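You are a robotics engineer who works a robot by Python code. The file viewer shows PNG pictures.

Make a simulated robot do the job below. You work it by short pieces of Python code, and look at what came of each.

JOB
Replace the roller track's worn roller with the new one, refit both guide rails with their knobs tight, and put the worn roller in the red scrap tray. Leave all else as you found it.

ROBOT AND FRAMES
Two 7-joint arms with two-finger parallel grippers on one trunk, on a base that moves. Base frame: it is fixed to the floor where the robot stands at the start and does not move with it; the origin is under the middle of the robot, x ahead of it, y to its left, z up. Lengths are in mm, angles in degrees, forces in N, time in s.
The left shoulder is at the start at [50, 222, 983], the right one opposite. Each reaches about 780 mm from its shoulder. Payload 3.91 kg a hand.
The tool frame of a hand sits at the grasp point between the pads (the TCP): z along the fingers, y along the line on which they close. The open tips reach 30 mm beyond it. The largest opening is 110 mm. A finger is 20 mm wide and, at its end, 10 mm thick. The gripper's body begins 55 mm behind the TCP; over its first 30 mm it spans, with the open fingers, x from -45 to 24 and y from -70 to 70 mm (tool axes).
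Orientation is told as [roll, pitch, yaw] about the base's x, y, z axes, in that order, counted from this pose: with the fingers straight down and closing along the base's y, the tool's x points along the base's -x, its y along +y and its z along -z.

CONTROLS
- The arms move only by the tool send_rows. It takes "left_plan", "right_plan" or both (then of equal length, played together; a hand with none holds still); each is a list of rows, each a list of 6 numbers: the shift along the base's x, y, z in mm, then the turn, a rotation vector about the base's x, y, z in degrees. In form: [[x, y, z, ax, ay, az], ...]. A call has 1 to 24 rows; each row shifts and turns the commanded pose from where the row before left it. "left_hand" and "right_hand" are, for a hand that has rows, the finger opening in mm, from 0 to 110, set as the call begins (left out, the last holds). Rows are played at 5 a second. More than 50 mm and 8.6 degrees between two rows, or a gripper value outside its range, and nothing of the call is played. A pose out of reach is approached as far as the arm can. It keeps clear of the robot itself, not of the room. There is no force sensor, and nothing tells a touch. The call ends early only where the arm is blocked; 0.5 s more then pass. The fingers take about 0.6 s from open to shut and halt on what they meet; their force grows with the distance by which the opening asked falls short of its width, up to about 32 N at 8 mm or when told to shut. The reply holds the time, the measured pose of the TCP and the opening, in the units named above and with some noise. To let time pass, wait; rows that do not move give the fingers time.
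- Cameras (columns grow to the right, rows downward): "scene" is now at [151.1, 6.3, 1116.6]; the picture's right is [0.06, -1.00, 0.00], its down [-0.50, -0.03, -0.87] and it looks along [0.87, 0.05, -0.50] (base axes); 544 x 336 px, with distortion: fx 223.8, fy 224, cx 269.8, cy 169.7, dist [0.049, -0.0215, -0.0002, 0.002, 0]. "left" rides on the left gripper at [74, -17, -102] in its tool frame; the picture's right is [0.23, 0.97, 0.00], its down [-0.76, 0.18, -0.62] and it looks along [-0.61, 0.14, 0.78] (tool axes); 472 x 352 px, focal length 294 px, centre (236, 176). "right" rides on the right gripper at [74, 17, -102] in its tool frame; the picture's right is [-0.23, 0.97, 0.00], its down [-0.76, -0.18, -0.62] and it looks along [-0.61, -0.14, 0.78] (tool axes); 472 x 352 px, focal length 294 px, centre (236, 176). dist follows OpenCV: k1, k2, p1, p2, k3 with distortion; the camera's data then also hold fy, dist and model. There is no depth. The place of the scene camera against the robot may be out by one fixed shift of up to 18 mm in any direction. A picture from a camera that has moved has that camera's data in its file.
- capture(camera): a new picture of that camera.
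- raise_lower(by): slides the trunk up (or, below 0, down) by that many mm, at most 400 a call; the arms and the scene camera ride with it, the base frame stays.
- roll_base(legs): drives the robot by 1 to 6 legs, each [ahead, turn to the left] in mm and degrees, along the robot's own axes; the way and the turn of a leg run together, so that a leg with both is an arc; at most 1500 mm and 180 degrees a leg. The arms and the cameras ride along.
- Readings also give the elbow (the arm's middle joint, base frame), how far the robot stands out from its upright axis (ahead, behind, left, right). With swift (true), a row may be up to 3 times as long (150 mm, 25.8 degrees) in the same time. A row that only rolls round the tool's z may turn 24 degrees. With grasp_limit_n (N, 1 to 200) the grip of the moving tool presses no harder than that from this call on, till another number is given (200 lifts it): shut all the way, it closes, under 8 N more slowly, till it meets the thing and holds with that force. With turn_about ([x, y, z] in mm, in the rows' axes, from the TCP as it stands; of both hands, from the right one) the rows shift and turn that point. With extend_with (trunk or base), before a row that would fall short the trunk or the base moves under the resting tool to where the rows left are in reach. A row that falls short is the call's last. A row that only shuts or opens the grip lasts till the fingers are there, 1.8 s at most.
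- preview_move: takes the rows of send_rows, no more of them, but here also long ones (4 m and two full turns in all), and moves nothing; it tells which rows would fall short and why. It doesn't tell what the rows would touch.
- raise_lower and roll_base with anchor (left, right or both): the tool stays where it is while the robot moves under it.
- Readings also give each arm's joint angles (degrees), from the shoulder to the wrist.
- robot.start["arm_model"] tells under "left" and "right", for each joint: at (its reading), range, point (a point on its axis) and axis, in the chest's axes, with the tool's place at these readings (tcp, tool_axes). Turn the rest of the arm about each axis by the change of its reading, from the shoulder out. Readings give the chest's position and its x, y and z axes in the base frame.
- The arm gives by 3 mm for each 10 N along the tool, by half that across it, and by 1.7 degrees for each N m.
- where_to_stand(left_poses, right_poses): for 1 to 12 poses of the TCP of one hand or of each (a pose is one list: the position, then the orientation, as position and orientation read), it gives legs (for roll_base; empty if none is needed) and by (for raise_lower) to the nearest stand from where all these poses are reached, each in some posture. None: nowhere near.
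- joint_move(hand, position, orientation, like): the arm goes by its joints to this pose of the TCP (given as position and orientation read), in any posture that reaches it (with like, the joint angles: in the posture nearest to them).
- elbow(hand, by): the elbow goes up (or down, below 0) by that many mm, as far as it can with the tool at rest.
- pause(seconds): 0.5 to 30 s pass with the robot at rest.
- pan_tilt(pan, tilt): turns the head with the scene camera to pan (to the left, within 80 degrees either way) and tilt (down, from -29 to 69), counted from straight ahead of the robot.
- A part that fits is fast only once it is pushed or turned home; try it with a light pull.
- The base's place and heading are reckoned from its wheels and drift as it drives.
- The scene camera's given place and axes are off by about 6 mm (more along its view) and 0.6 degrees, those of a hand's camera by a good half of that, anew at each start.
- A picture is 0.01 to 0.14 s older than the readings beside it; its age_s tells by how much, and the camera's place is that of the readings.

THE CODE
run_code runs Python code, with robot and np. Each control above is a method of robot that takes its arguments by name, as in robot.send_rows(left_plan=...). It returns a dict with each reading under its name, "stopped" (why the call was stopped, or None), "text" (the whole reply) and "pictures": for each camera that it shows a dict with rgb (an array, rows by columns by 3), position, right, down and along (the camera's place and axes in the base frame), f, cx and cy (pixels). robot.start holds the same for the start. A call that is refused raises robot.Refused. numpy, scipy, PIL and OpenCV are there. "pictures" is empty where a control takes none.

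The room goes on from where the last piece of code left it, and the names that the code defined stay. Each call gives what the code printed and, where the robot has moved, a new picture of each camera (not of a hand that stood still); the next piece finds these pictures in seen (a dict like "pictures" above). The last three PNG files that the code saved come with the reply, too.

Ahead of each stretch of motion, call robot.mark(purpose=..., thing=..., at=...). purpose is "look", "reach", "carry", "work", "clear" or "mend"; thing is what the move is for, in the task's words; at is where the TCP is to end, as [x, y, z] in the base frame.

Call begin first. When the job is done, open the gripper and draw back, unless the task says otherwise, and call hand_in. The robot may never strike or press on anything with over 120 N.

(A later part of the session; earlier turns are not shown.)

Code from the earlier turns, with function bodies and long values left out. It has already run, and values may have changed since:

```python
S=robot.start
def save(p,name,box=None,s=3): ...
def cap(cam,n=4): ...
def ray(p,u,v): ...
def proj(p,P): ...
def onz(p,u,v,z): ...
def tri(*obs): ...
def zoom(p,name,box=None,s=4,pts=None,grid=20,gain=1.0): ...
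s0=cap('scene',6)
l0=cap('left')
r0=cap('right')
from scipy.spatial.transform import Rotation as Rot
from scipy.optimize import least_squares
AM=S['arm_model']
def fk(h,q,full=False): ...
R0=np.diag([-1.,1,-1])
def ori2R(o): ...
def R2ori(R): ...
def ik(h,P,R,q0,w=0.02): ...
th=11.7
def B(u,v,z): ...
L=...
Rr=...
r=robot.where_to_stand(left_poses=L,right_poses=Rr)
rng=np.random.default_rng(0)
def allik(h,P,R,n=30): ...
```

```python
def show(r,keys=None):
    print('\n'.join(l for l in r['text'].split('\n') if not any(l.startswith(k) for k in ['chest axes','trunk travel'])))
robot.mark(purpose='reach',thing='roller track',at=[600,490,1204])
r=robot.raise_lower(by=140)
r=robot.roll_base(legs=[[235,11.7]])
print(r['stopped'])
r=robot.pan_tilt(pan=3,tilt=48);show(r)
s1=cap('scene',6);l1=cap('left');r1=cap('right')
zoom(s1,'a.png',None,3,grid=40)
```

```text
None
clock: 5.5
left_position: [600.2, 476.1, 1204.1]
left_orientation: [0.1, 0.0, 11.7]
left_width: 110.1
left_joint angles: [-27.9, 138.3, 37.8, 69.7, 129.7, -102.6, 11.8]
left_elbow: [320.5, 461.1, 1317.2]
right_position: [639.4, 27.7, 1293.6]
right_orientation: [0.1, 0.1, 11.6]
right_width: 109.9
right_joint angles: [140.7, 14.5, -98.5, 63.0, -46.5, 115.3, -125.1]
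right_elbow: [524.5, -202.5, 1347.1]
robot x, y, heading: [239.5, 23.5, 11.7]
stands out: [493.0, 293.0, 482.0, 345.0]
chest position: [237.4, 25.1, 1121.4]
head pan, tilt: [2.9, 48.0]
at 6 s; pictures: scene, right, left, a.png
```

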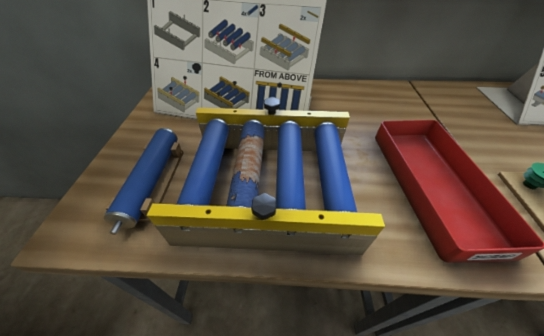

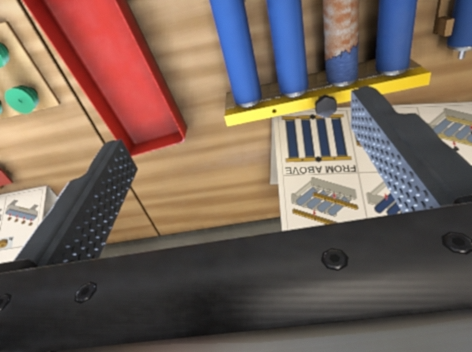

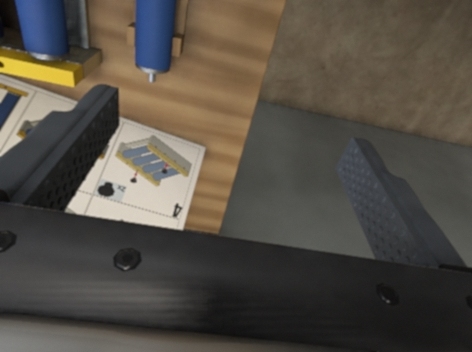

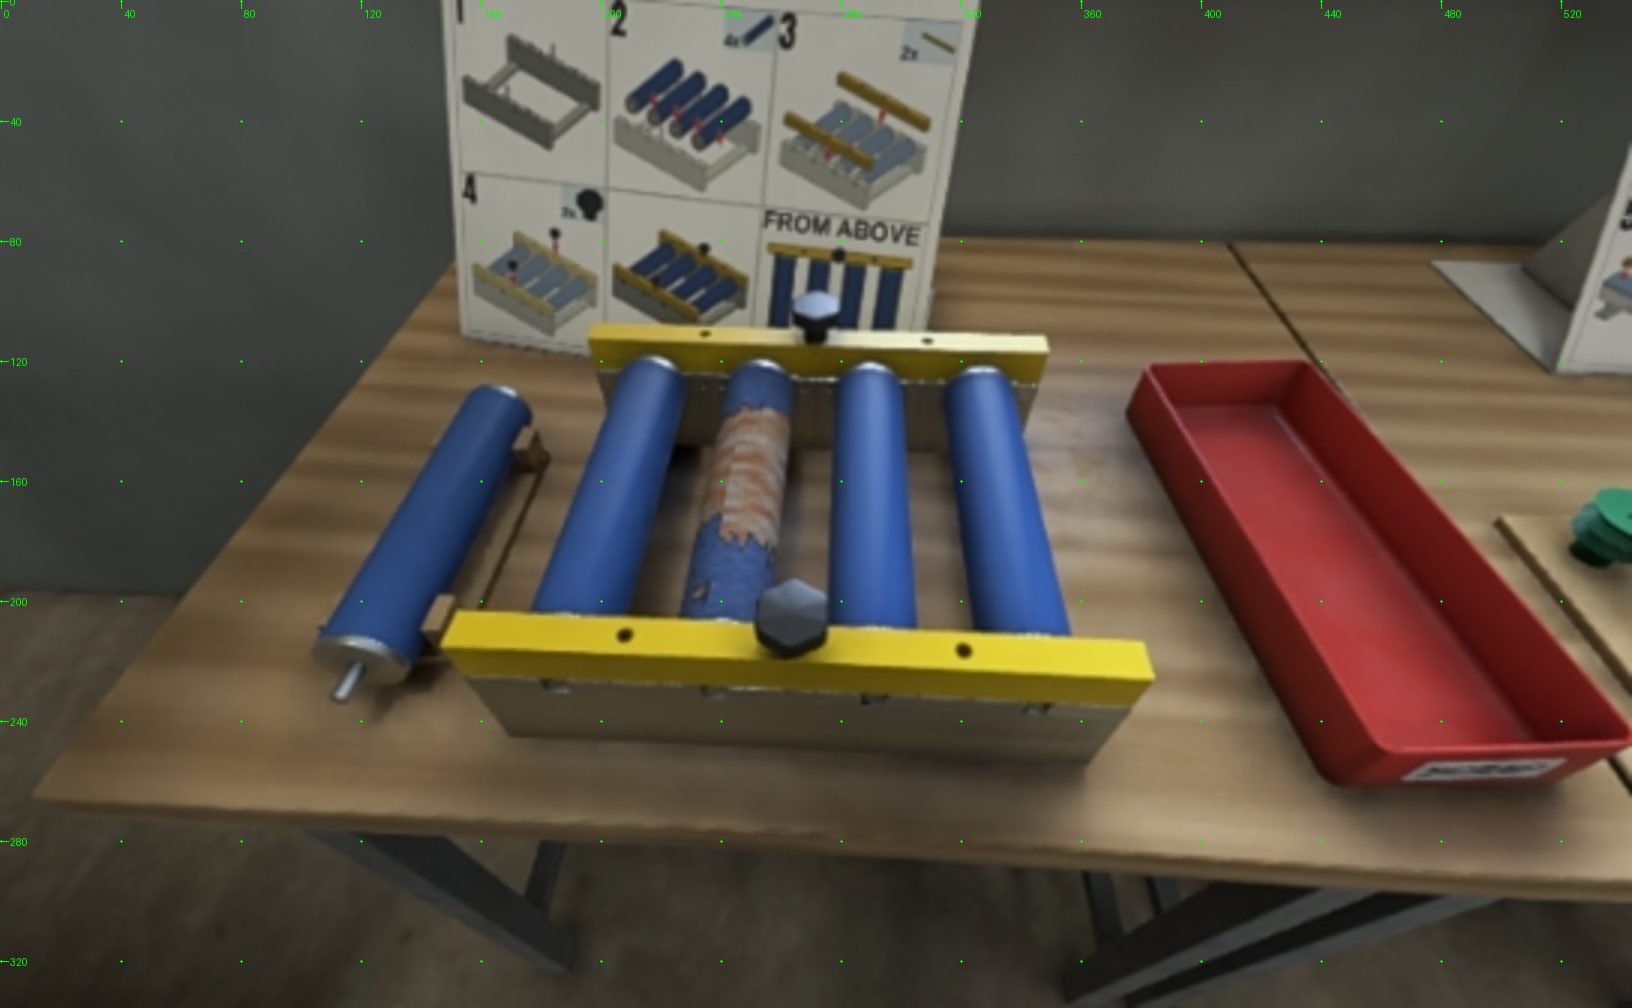

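```python
zoom(s1,'a.png',(140,85,400,265),6,grid=10)
zoom(r1,'b.png',(210,40,472,240),6,grid=10)
zoom(l1,'c.png',(0,0,240,240),5,grid=10)
print({k:v for k,v in s1.items() if k!='rgb'})
for i in range(6):
    r=robot.capture(camera='left');print(r['left_position'],r['left_orientation'],r['right_position'],r['chest position'],r['robot x, y, heading'],r['pictures']['left']['position'],r['clock'])
```

```text
{'position': array([ 367.3,   55.4, 1223.2]), 'right': array([ 0.3, -1. ,  0. ]), 'down': array([-0.7, -0.2, -0.7]), 'along': array([ 0.6,  0.2, -0.7]), 'f': 223.8, 'cx': 269.8, 'cy': 169.7, 'fy': 224.0, 'dist': array([ 0., -0., -0.,  0.,  0.]), 'model': 'radial', 'age_s': 0.025}
Traceback (most recent call last):
  File "code8", line 7, in <module>
    r=robot.capture(camera='left');print(r['left_position'],r['left_orientation'],r['right_position'],r['chest position'],r['robot x, y, heading'],r['pictures']['left']['position'],r['clock'])
                                         ~^^^^^^^^^^^^^^^^^
KeyError: 'left_position'
at 6 s; pictures: a.png, b.png, c.png
```

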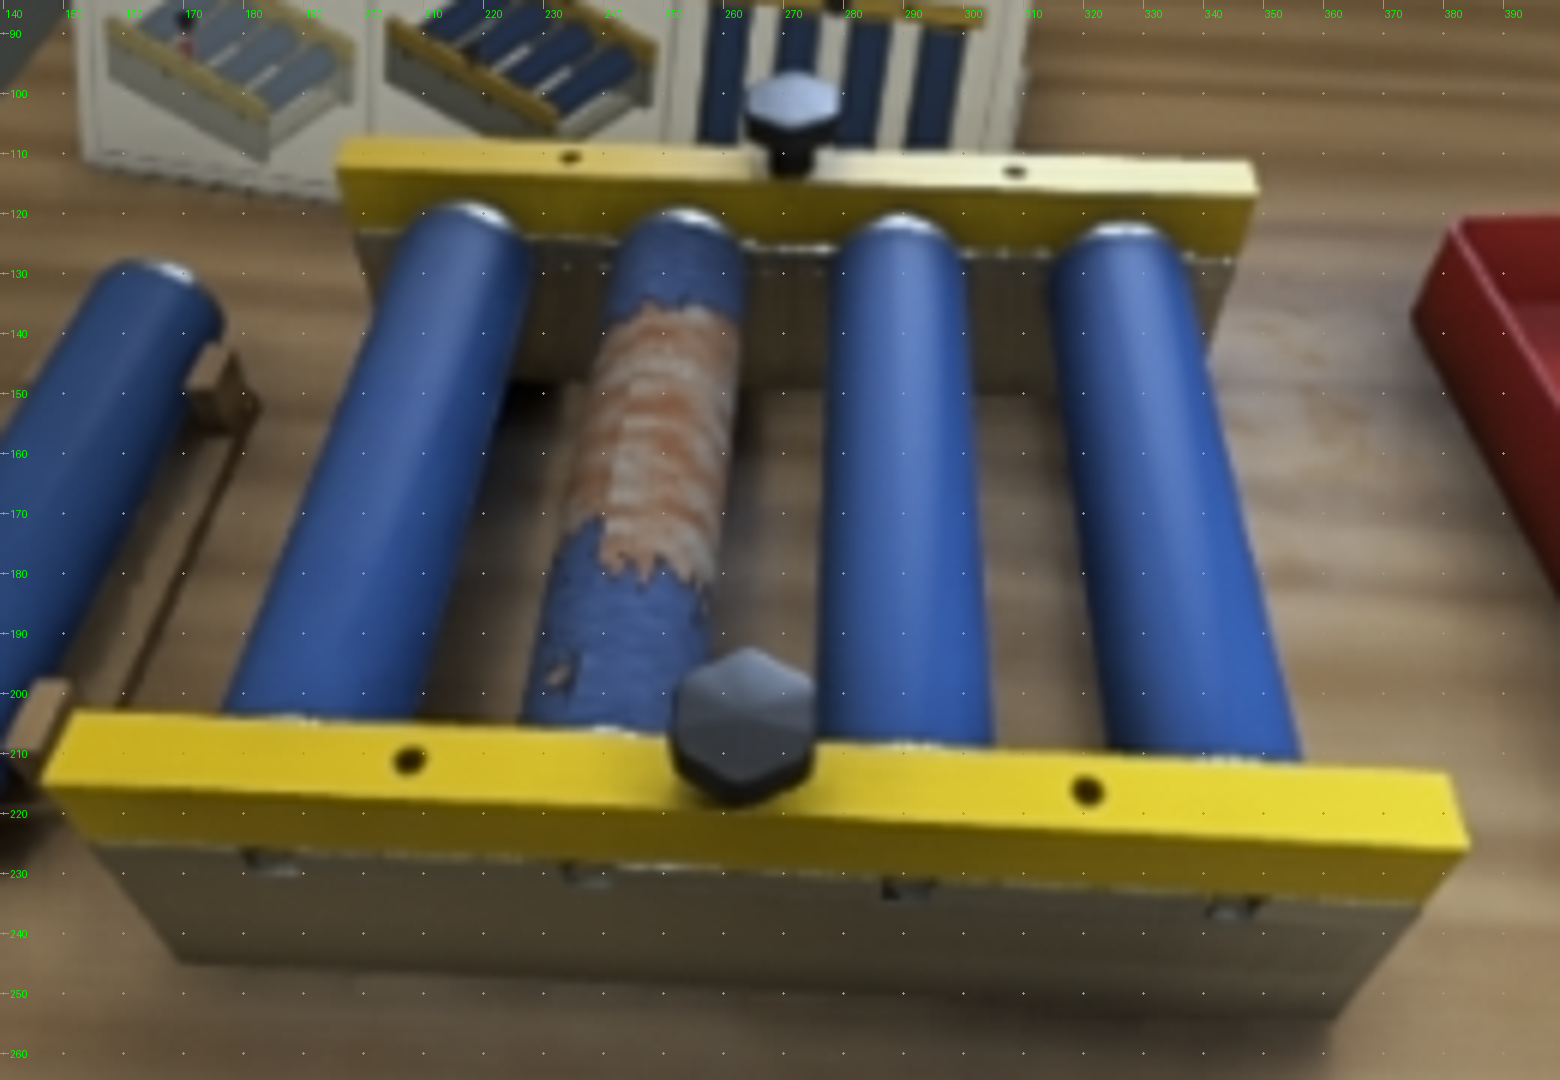

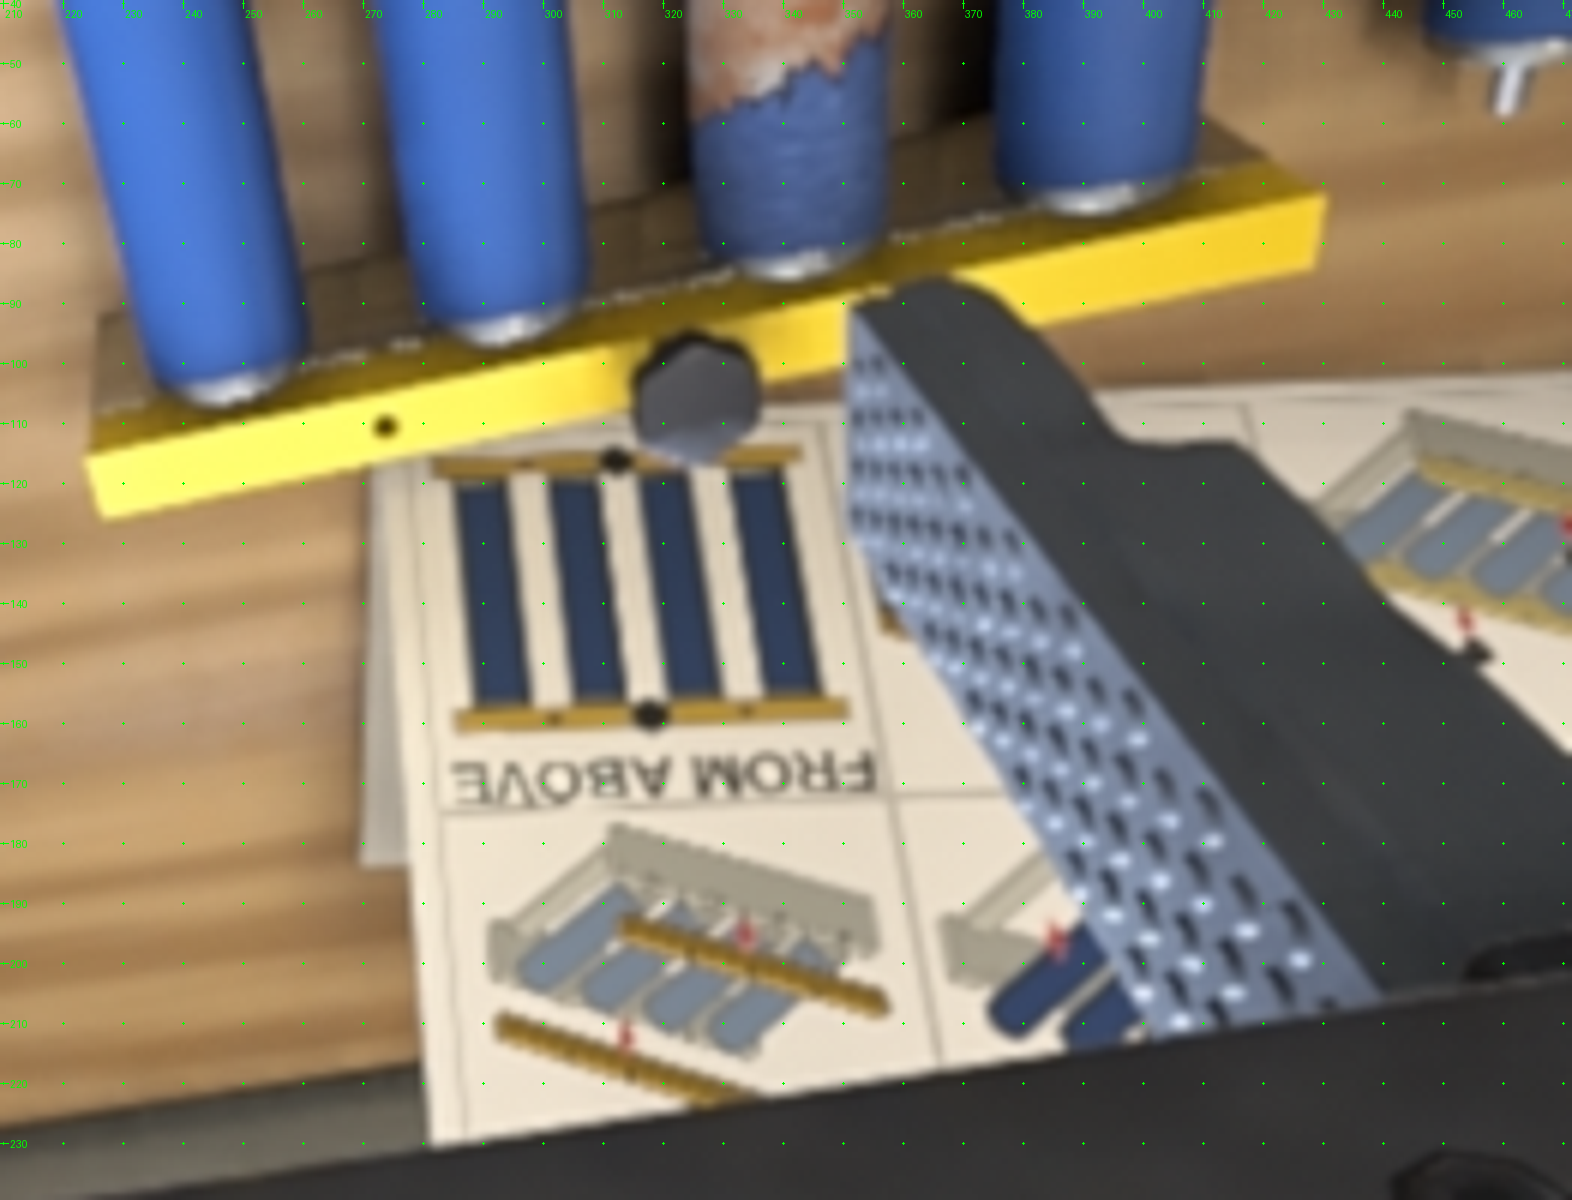

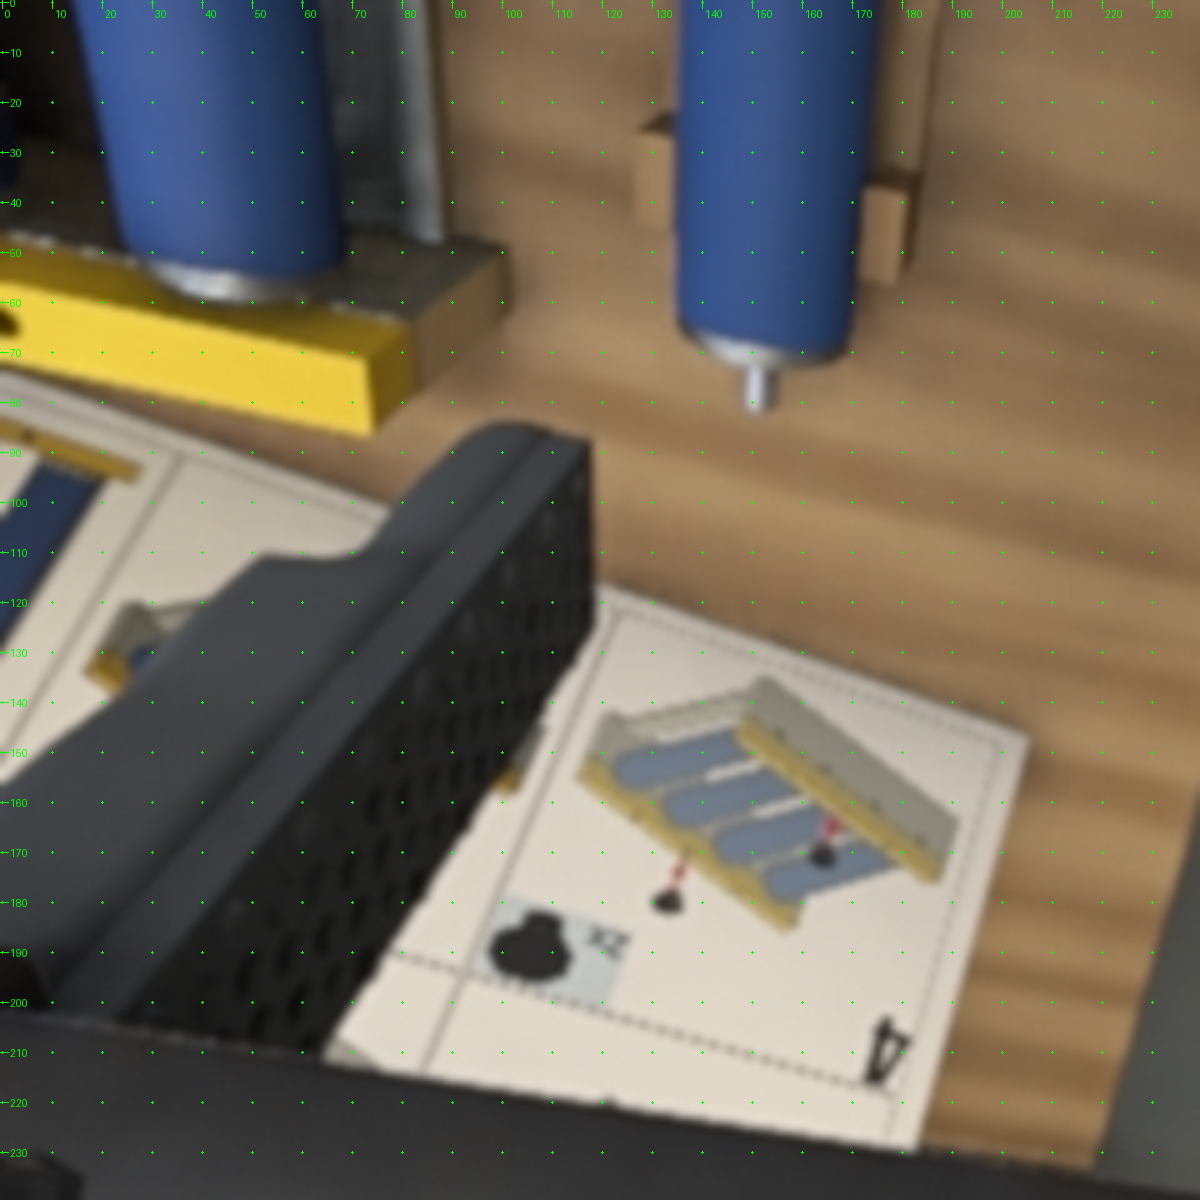

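```python
names=['x','y','z','yaw','L','w','D','h1','h2','a','h3','ks']
g0=dict(x=640,y=133,z=849,yaw=11.7,L=160,w=10,D=122,h1=69,h2=97,a=78,h3=127,ks=0)
def TP(g,a,b,h):
    c,s=np.cos(np.radians(g['yaw'])),np.sin(np.radians(g['yaw']))
    return np.array([g['x']+a*c-b*s,g['y']+a*s+b*c,g['z']+h])
def feat(g,n):
    if callable(n): return n(g)
    if not isinstance(n,str): return np.array(n,float)
    if n in g.get('free',{}): return g['free'][n]
    sd=-1 if n[0]=='n' else 1
    a=sd*g['D'];k=n[1:]
    if k=='K': return TP(g,a,0,g['h3'])
    if k[0]=='H': return TP(g,a,g['a']*{'L':1,'R':-1,'C':0}[k[1]],g['h2'])
    h={'t':g['h2'],'m':g['h1'],'b':0}[k[0]]
    return TP(g,a+(-g['w'] if k[1]=='F' else g['w']),g['L']*(1 if k[2]=='L' else -1),h)
OBS=[]
def add(p,cam,stand,d,sig=0.5):
    for n,uv in d.items(): OBS.append((p,cam,stand,n,np.array(uv,float),sig))
add(s1,'scene',1,dict(ntFL=(146.3,214.7),ntBL=(151.3,202.8),ntFR=(384.5,225.8),ntBR=(380.7,213.3),nHL=(207.6,211.1),nHR=(320.7,216.2),nbFL=(169.5,244.7),nbFR=(361.7,254.3),nmFL=(155,225),nmFR=(377,235),
 ftFL=(195,112),ftBL=(196.5,107.3),ftFR=(349.3,116.6),ftBR=(347.8,111.3),fHL=(234.4,110.7),fHR=(308.5,113),fmFL=(198.3,122.5),fmFR=(346,127.7),nK=(263.5,203.3),fK=(271.6,101),ax0=(113,232),shBL=(153.3,111.3),sh4=(202.3,62.7),sh5=(254.3,68.3)))
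add(r1,'right',1,dict(ftFR=(223.5,115.5),ftBR=(226.5,126.3),ftFL=(430.5,71.8),ftBL=(428.3,84),fHR=(273.6,110.4),fbFR=(225.7,92),fK=(325.7,106.8),ax1=(460.3,58),sh5=(358,172.3)))
add(l1,'left',1,dict(ftFL=(72.3,70.8),ftBL=(74.3,86.7),fbFL=(101,48.7),fbBL=(101.5,62),fmFL=(82,64),ax1=(151.5,81),shBL=(205.5,147),sh4=(93,194.7)))
add(s0,'scene',0,dict(ntFL=(128.7,155.5),ntBL=(132,150.7),ntFR=(312,145),ntBR=(310,141),nHL=(180.8,150.4),nHR=(268.2,145.3),nbFL=(144,202),nbFR=(307.8,187.5),ftFL=(165,113.7),ftFR=(284.8,110),nK=(224.8,134.5),fK=(226.5,101.5),ax0=(90.5,190),shBL=(123.5,133.5),sh4=(168.7,90),sh5=(211,90.5)),0.6)
add(l0,'left',0,dict(nbFL=(130.5,52.3),nmFL=(107,77),ax0=(208,68)),0.7)
add(r0,'right',0,dict(nbFR=(280.3,123.7),ntFR=(288.5,160),nmFR=(286,148.5),nHR=(355.3,143.6)),0.7)
free0=dict(ax0=[471,347,882],ax1=[730,400,882],shBL=[830,527,849],sh4=[880,390,980],sh5=[880,260,980])
def corr(p,e):
    M=np.stack([p['right'],p['down'],p['along']],1)
    M2=M@Rot.from_rotvec(np.radians(e[3:6])).as_matrix()
    q=dict(p);q['position']=p['position']+M@e[:3];q['right'],q['down'],q['along']=M2.T
    return q
def unpack(x):
    g=dict(zip(names,x[:len(names)]));i=len(names)
    E={c:x[i+6*j:i+6*j+6] for j,c in enumerate(['scene','left','right'])};i+=18
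    E['shift']=x[i:i+3];E['odo']=x[i+3:i+6];i+=6
    g['free']={n:x[i+3*j:i+3*j+3] for j,n in enumerate(free0)}
    return g,E
def fix(p,cam,stand=1,E_=None):
    E_=E_ or E
    q=corr(p,E_[cam])
    if cam=='scene':
        q['position']=q['position']+Rot.from_euler('z',11.7*stand,degrees=True).apply(E_['shift'])
    if stand==0:
        Rz=Rot.from_euler('z',E_['odo'][2],degrees=True)
        q['position']=Rz.apply(q['position'])+np.r_[E_['odo'][:2],0]
        for k in ['right','down','along']: q[k]=Rz.apply(q[k])
    return q
def bundle(extra=None,verbose=True):
    global g,E
    def res(x):
        g,E_=unpack(x);out=[];cache={}
        for p,cam,st,n,uv,sig in OBS:
            if id(p) not in cache: cache[id(p)]=fix(p,cam,st,E_)
            out+=list((proj(cache[id(p)],feat(g,n))[0]-uv)/sig)
        out+=list(E_['scene']/[4,4,6,.5,.5,.5])+list(E_['left']/[2,2,3,.3,.3,.3])+list(E_['right']/[2,2,3,.3,.3,.3])+list(E_['shift']/9)+list(E_['odo']/[6,6,.6])+[g['ks']]
        if extra: out+=list(extra(g,E_))
        return np.array(out)
    x0=np.r_[[g0[n] for n in names],np.zeros(24),np.concatenate([free0[n] for n in free0])]
    r=least_squares(res,x0,loss='soft_l1',f_scale=2)
    g,E=unpack(r.x);sd=np.sqrt(np.diag(np.linalg.inv(r.jac.T@r.jac)))
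    if verbose:
        print({n:(round(float(g[n]),2),round(float(s),2)) for n,s in zip(names,sd)});print(g['free'])
        print({k:v.round(2).tolist() for k,v in E.items()})
        f=r.fun[:2*len(OBS)].reshape(-1,2);print('rms',np.sqrt((f**2).mean()))
        for o,e in zip(OBS,f):
            if np.abs(e).max()>2.2: print(o[1],o[2],o[3],e*o[5])
bundle()
print(feat(g,'nK'),feat(g,'fK'))
for i in range(4):
    print(robot.capture(camera='left')['pictures']['left']['position'],robot.capture(camera='scene')['pictures']['scene']['position'])
```

```text
{'x': (645.74, 2.33), 'y': (135.64, 2.01), 'z': (856.46, 3.68), 'yaw': (11.75, 0.18), 'L': (159.42, 0.87), 'w': (9.57, 0.2), 'D': (122.25, 0.72), 'h1': (68.75, 0.94), 'h2': (96.21, 0.89), 'a': (77.98, 0.5), 'h3': (121.31, 1.12), 'ks': (0.0, 1.0)}
{'ax0': array([471.3, 344.1, 888.8]), 'ax1': array([725.1, 397.2, 888.5]), 'shBL': array([816.8, 513.2, 859.7]), 'sh4': array([889.8, 371.6, 979.7]), 'sh5': array([889.6, 236.1, 981.7])}
{'scene': [-1.05, -4.64, 9.61, -0.07, 0.17, -0.14], 'left': [0.55, -0.32, -0.54, 0.12, -0.21, 0.05], 'right': [-0.47, 0.57, 1.57, -0.05, 0.03, -0.14], 'shift': [-4.25, 5.24, 4.31], 'odo': [1.63, -0.19, -0.15]}
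rms 0.5348860024817598
[526.1 110.8 977.8] [765.4 160.5 977.8]
[ 531.8  444.  1306.4] [ 367.3   55.4 1223.2]
[ 531.8  444.  1306.4] [ 367.3   55.4 1223.2]
[ 531.8  444.  1306.4] [ 367.3   55.4 1223.2]
[ 531.8  444.  1306.4] [ 367.3   55.4 1223.2]
at 6 s; pictures: none, as the robot has not moved
```

```python
CAMT={}
for h,p in [('left',l0),('right',r0)]:
    sg=1 if h=='right' else -1
    pos=np.array([74,17*sg,-102.]);
    ri=np.array([-0.227*sg,0.974,0]);al=np.array([-0.6064,-0.1407*sg,0.7826]);dn=np.cross(al,ri)
    CAMT[h]=dict(position=pos,right=ri,down=dn,along=al,f=p['f'],cx=236.,cy=176.)
    print(h,proj(CAMT[h],[[10,55,30],[-10,55,30],[10,-55,30],[-10,-55,30],[0,0,0],[0,0,30]]).tolist())
zoom(r1,'a.png',(0,70,472,280),3.3,grid=20,gain=1.5)
zoom(l1,'b.png',(0,70,472,280),3.3,grid=20,gain=1.5)
CH=np.array([238.5,24.3,1123.]);RB=Rot.from_euler('z',11.7,degrees=True).as_matrix()
def ikw(h,P,yaw,q0): 
    q,e=ik(h,RB.T@(np.array(P)-CH),RB.T@ori2R([0,0,yaw]),np.array(q0,float));return q.round(),round(e,1),(RB@fk(h,q,1)[2][3]+CH).round()
for yaw in [60,11.7,-78,-170,-260]:
    print(yaw,ikw('right',[765,160,1000],yaw,[110,5,-110,60,-65,78,-125-(yaw-11.7)]),ikw('left',[526,111,1000],yaw,[120,12,-105,115,115,-68,95+(yaw-11.7)]))
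```

```text
left [[343.2972717336472, 136.2370938892509], [327.2655501693728, 166.42023806360237], [125.28220569117222, 89.75843423886896], [125.34220406167603, 126.86486828365375], [235.4451836365682, 166.57814550395898], [235.5316954984668, 131.60309614016722]]
right [[346.71779430882776, 89.75843423886896], [346.65779593832394, 126.86486828365375], [128.70272826635278, 136.2370938892509], [144.73444983062726, 166.42023806360237], [236.5548163634318, 166.57814550395898], [236.4683045015332, 131.60309614016722]]
60 (array([  95.,   -1.,  -85.,   54.,  -90.,   96., -172.]), np.float64(16.2), array([ 617.,  -99., 1152.])) (array([ 123.,   19., -106.,  121.,  115.,  -71.,  141.]), np.float64(0.0), array([ 466.,  381., 1274.]))
11.7 (array([ 106.,   -6., -110.,   45.,  -63.,   87., -133.]), np.float64(0.0), array([ 601.,  -78., 1198.])) (array([ 123.,   19., -106.,  121.,  115.,  -71.,   93.]), np.float64(0.0), array([ 466.,  381., 1274.]))
-78 (array([ 106.,   -6., -110.,   45.,  -63.,   87.,  -43.]), np.float64(0.0), array([ 601.,  -78., 1198.])) (array([ 123.,   19., -106.,  121.,  115.,  -71.,    3.]), np.float64(0.0), array([ 466.,  381., 1274.]))
-170 (array([ 106.,   -6., -110.,   45.,  -63.,   87.,   49.]), np.float64(0.0), array([ 601.,  -78., 1198.])) (array([ 123.,   19., -106.,  121.,  115.,  -71.,  -89.]), np.float64(0.0), array([ 466.,  381., 1274.]))
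-260 (array([ 106.,   -6., -110.,   45.,  -63.,   87.,  139.]), np.float64(0.0), array([ 601.,  -78., 1198.])) (array([ 101.,   22.,  -86.,  121.,  103.,  -91., -172.]), np.float64(0.0), array([ 496.,  398., 1179.]))
at 6 s; pictures: a.png, b.png
```

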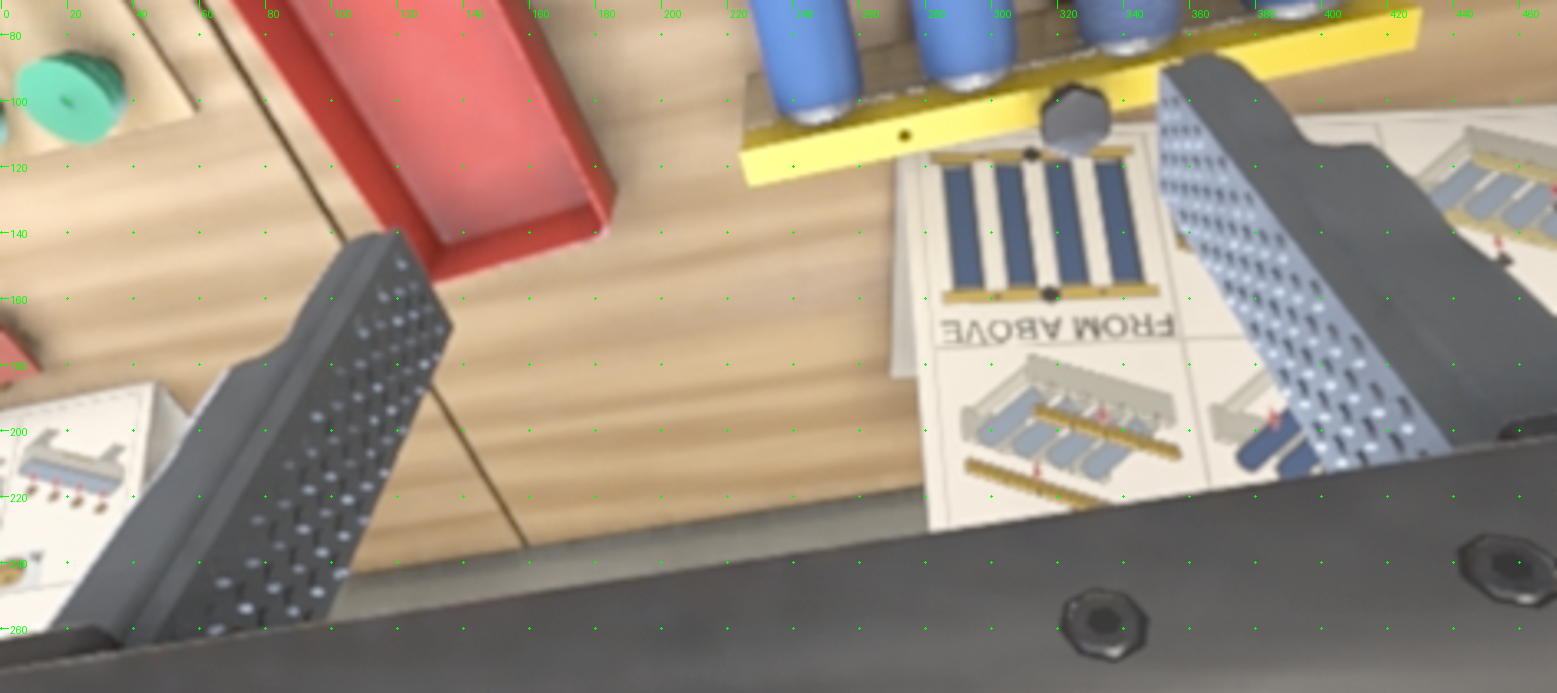

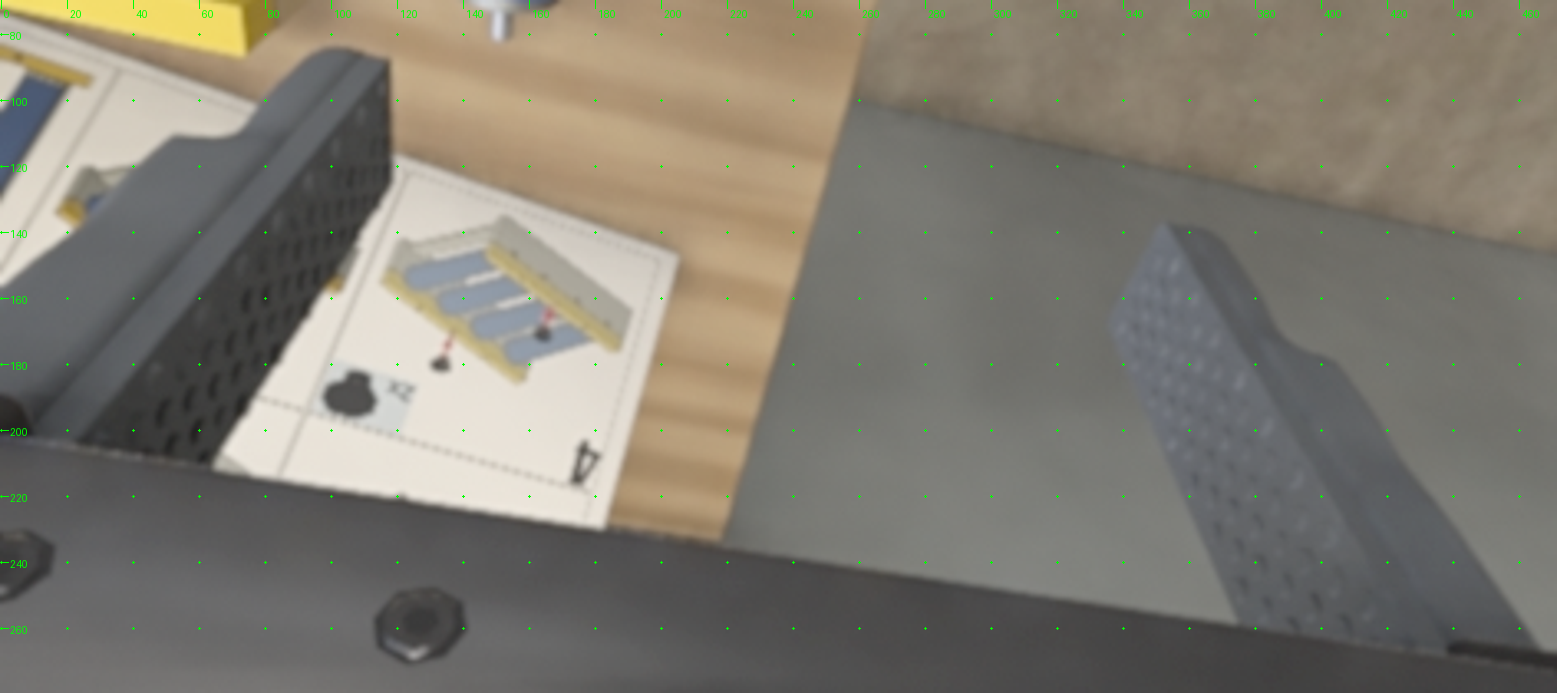

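```python
CMD={'left':[np.array([600.4,475.9,1204.2]),11.7],'right':[np.array([639.4,27.7,1293.6]),11.6]}
LOG=[]
def prof(n):
    if n<=2: return np.ones(n)/n
    w=np.ones(n);k=min(3,n//3+ (1 if n<6 else 0))
    for i in range(k):
        w[i]=w[-1-i]=(i+1)/(k+1)
    return w/w.sum()
def seg(dP,dyaw,step=45,astep=8.4,n=None):
    dP=np.array(dP,float)
    if n is None:
        n=1
        while np.linalg.norm(dP)*prof(n).max()>step or abs(dyaw)*prof(n).max()>astep: n+=1
    return [list(dP*w)+[0,0,dyaw*w] for w in prof(n)]
def rep(r,h):
    P=np.array(r[h+'_position']);p=r['pictures'].get(h)
    o=np.array(r[h+'_orientation'],float);o[2]=(o[2]-CMD[h][1]+180)%360-180
    s=f"t={r['clock']} {h} cmd {CMD[h][0]} yaw {CMD[h][1]:.1f} | err {P-CMD[h][0]} ori {o} w {r[h+'_width']} q {np.array(r[h+'_joint angles']).round()} chest z {r['chest position'][2]}"
    if r['stopped']: s+='\n STOPPED '+str(r['stopped'])
    print(s);LOG.append((h,r))
def play(h,rows,hand=None,quiet=False,**kw):
    global last
    nch=-(-len(rows)//24);sz=-(-len(rows)//nch)
    for i in range(0,len(rows),sz):
        ch=[[float(x) for x in w] for w in rows[i:i+sz]]
        a={h+'_plan':ch}
        if hand is not None and i==0: a[h+'_hand']=hand
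        r=robot.send_rows(**a,**kw);last=r
        t=np.sum(ch,0);CMD[h][0]=CMD[h][0]+t[:3];CMD[h][1]+=t[5]
        if r['stopped']: break
    if not quiet or r['stopped']: rep(r,h)
    return r
def plan(h,P,yaw=None,**k):
    yaw=CMD[h][1] if yaw is None else yaw
    return seg(np.array(P,float)-CMD[h][0],yaw-CMD[h][1],**k)
def go(h,P,yaw=None,hand=None,step=45,astep=8.4,n=None,**kw):
    return play(h,plan(h,P,yaw,step=step,astep=astep,n=n),hand,**kw)
def mark(p,t,at): robot.mark(purpose=p,thing=t,at=[round(float(x),1) for x in at])
fK=feat(g,'fK')
pv=robot.preview_move(right_plan=[list(np.r_[fK[:2],1120]-CMD['right'][0])+[0,0,-120],[0,0,-75,0,0,-120],[0,0,-50,0,0,0],[0,0,0,0,0,135],[0,0,0,0,0,135]])
print(pv['text'])
```

```text
every row is in reach
at 6 s; pictures: scene
```

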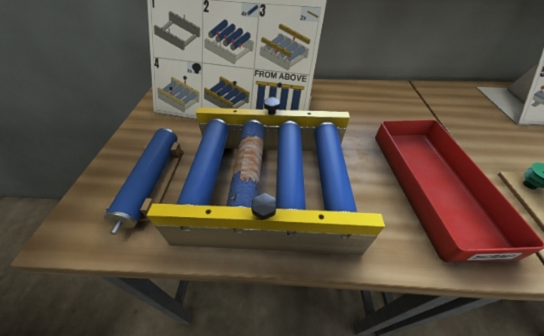

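```python
mark('reach','far guide rail knob',[fK[0],fK[1],1000])
r=go('right',[fK[0],fK[1],1100],-108.3,hand=55)
r2=cap('right');s2=cap('scene')
print(r2['position'],r['right_position'],r['right_elbow'])
allf=['ftFL','ftBL','ftFR','ftBR','fHL','fHR','fK','ntFL','ntBL','ntFR','ntBR','nHL','nHR','nK']
zoom(fix(r2,'right'),'a.png',None,3.3,pts=[feat(g,n) for n in allf])
```

```text
t=9.7 right cmd [ 765.4  160.5 1100. ] yaw -108.3 | err [ 1.1 -0.5 -1.2] ori [0.  0.1 0. ] w 55.0 q [ 116.  -15. -124.   26.  -43.   97.  -24.] chest z 1122.9
[ 805.5  225.4 1202.2] [766.5, 160.0, 1098.8] [567.5, -42.4, 1239.2]
at 10 s; pictures: scene, right, a.png
```

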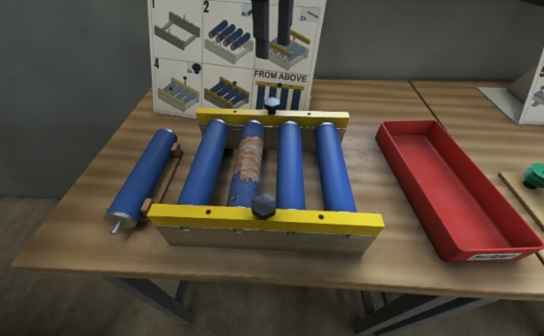

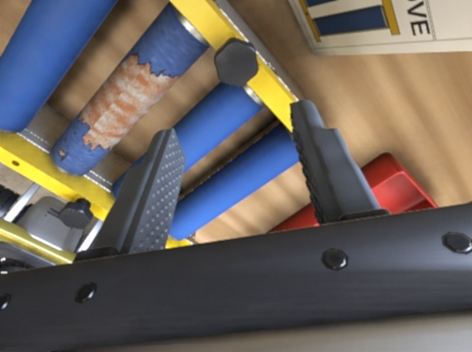

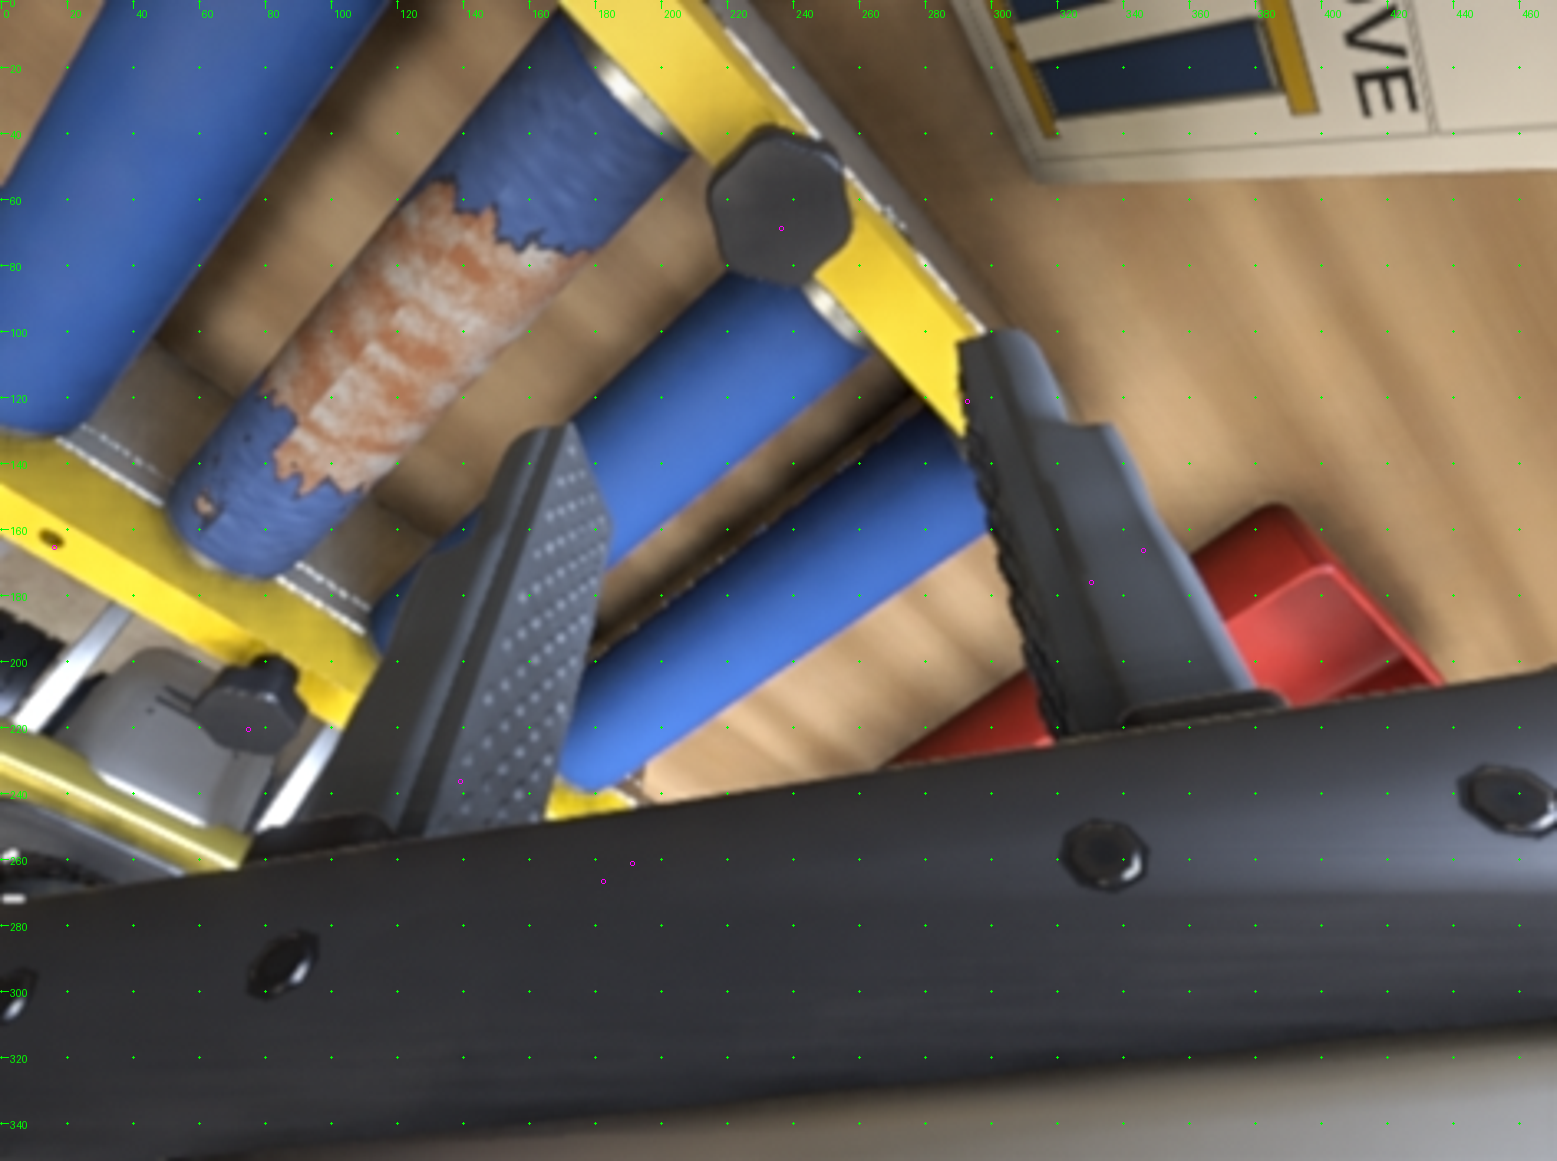

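```python
zoom(r2,'a.png',(200,25,275,100),12,grid=10,gain=1.6)
zoom(r2,'b.png',(0,140,120,240),10,grid=10,gain=1.6)
zoom(s2,'c.png',(230,0,320,130),8,grid=10,gain=1.4)
print(proj(CAMT['right'],[[10,27.5,30],[-10,27.5,30],[10,-27.5,30],[-10,-27.5,30]]).tolist())
```

```text
[[287.71540319314937, 102.33716150302074], [292.3411666861412, 137.50511566804755], [178.94249765541727, 125.52647106517013], [191.5644339523601, 157.24657204414027]]
at 10 s; pictures: a.png, b.png, c.png
```

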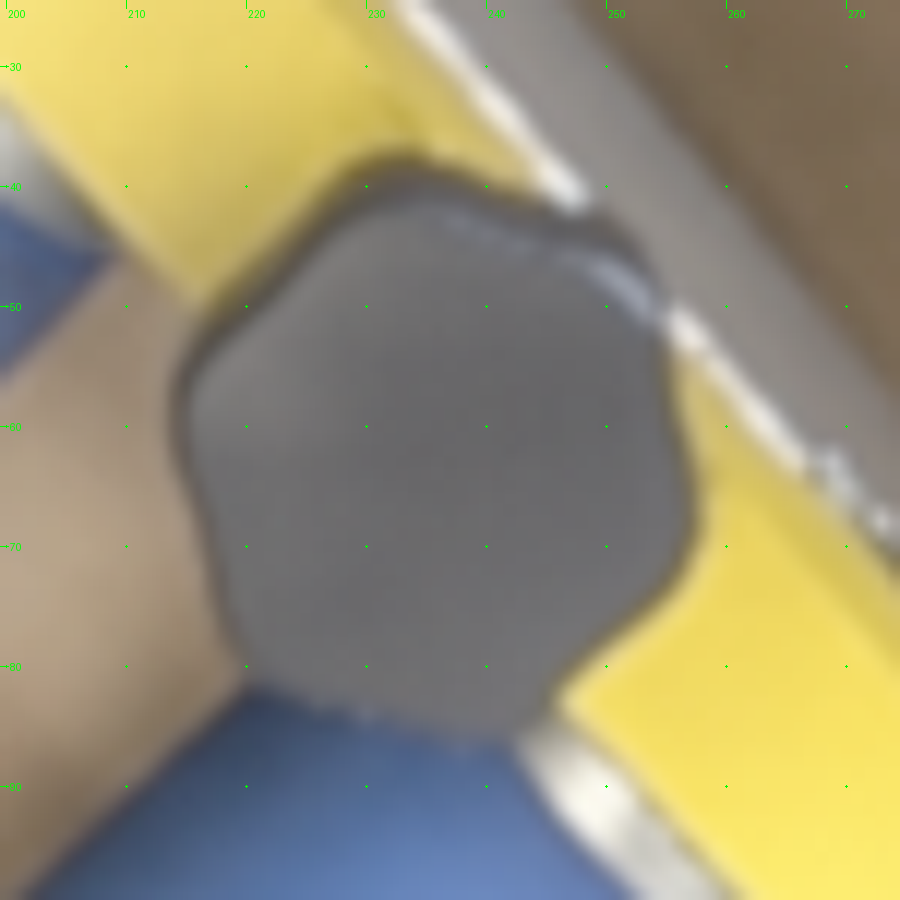

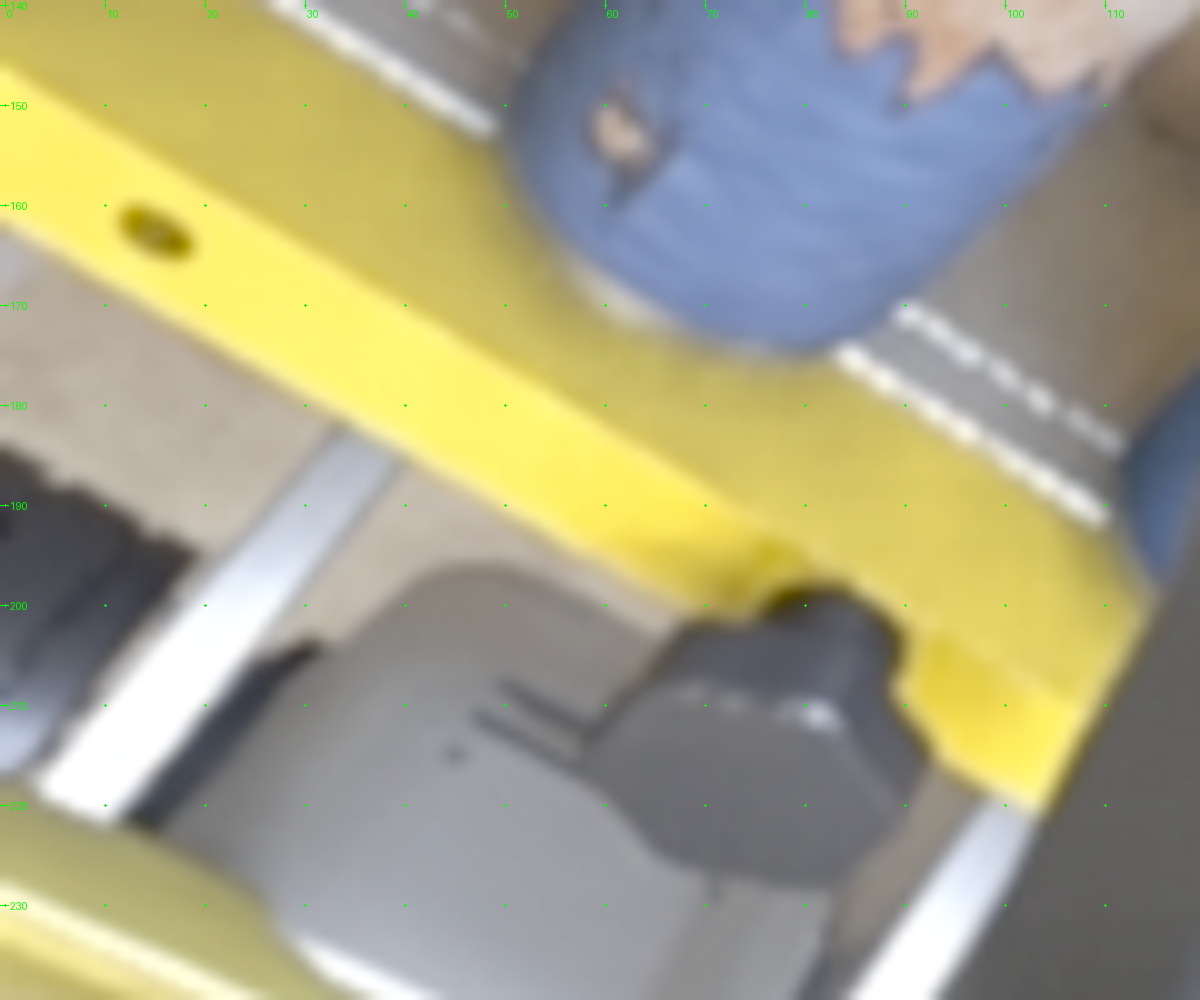

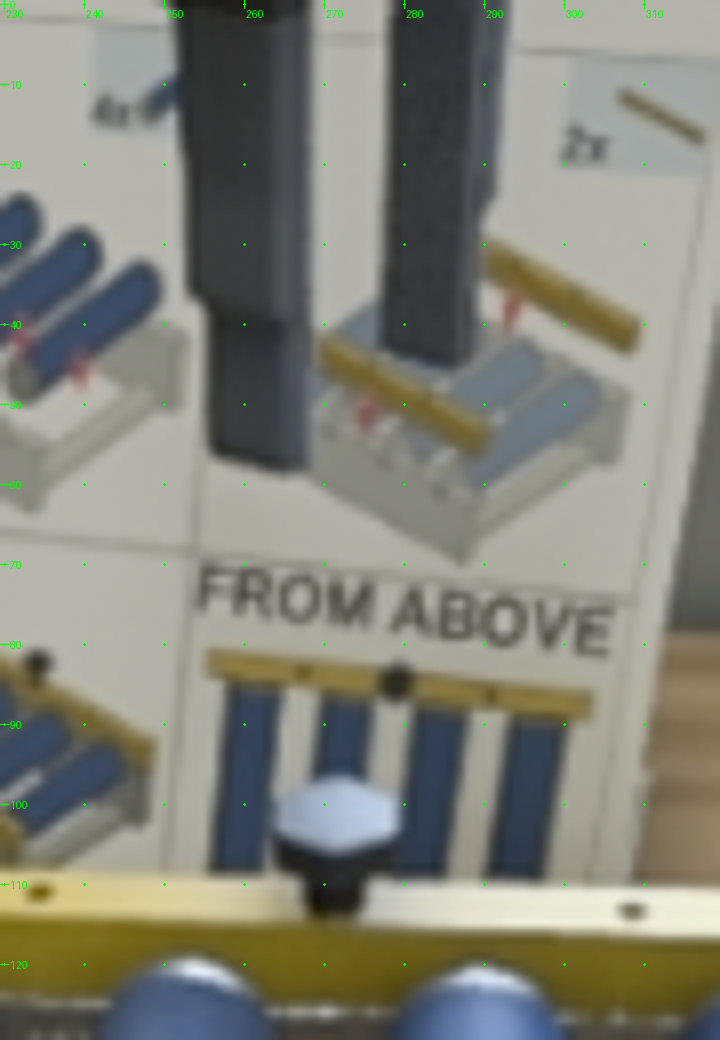

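```python
add(r2,'right',1,dict(fK=(236.2,64),nHL=(15.2,162.6),nK=(74,218)))
bundle();fK=feat(g,'fK');print(fK)
def hexfit(p,cam,vs,z):
    q=fix(p,cam);P=np.array([onz(q,u,v,z) for u,v in vs]);c=P.mean(0);d=P-c
    a=np.degrees(np.angle(np.sum(np.exp(6j*np.arctan2(d[:,1],d[:,0]))))/6)
    print('centre',c,'r',np.linalg.norm(d,axis=1),'vertex dir',round(a,1));return c,a
hexfit(r2,'right',[(233,41),(252,47.5),(257.6,69.5),(240,86),(220.5,81),(215.3,58)],fK[2])
hexfit(s1,'scene',[(264.5,192.3),(275.3,198),(275,209),(262.7,214.5),(251.7,208),(253,197)],fK[2])
```

```text
{'x': (647.29, 0.87), 'y': (136.69, 0.59), 'z': (854.94, 2.79), 'yaw': (11.82, 0.16), 'L': (159.71, 0.62), 'w': (9.59, 0.2), 'D': (122.42, 0.58), 'h1': (68.91, 0.88), 'h2': (96.41, 0.79), 'a': (78.07, 0.42), 'h3': (121.57, 0.97), 'ks': (-0.0, 1.0)}
{'ax0': array([472.3, 345.4, 887.3]), 'ax1': array([726.5, 398.8, 887.1]), 'shBL': array([818.4, 515.2, 858. ]), 'sh4': array([891.4, 373.3, 978.4]), 'sh5': array([891.6, 237.6, 980.3])}
{'scene': [-1.08, -4.67, 9.33, -0.08, 0.11, -0.19], 'left': [1.27, 0.2, 0.64, 0.08, -0.14, 0.02], 'right': [0.29, 1.31, 2.57, -0.06, 0.06, -0.19], 'shift': [-2.74, 5.47, 3.26], 'odo': [1.16, -0.09, -0.16]}
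rms 0.5278143363547008
[767.1 161.8 976.5]
centre [767.  161.5 976.5] r [16.6 16.5 16.5 16.9 17.7 16.3] vertex dir 12.4
centre [528.2 111.5 976.5] r [17.  17.1 17.2 17.2 17.1 17.1] vertex dir 11.8
at 10 s; pictures: none, as the robot has not moved
```

```python
r=go('right',[766.5,161.7,1022],-228.2)
r3=cap('right');s3=cap('scene')
zoom(fix(r3,'right'),'a.png',None,3.3,pts=[feat(g,n) for n in allf],gain=1.3)
zoom(r3,'b.png',(180,70,300,180),9,grid=10,gain=1.6)
```

```text
t=13.6 right cmd [ 766.5  161.7 1022. ] yaw -228.2 | err [ 1.8  0.7 -0.8] ori [ 0.  -0.1  0. ] w 55.0 q [ 112.  -10. -122.   40.  -49.   86.  102.] chest z 1121.7
at 14 s; pictures: scene, right, a.png, b.png
```

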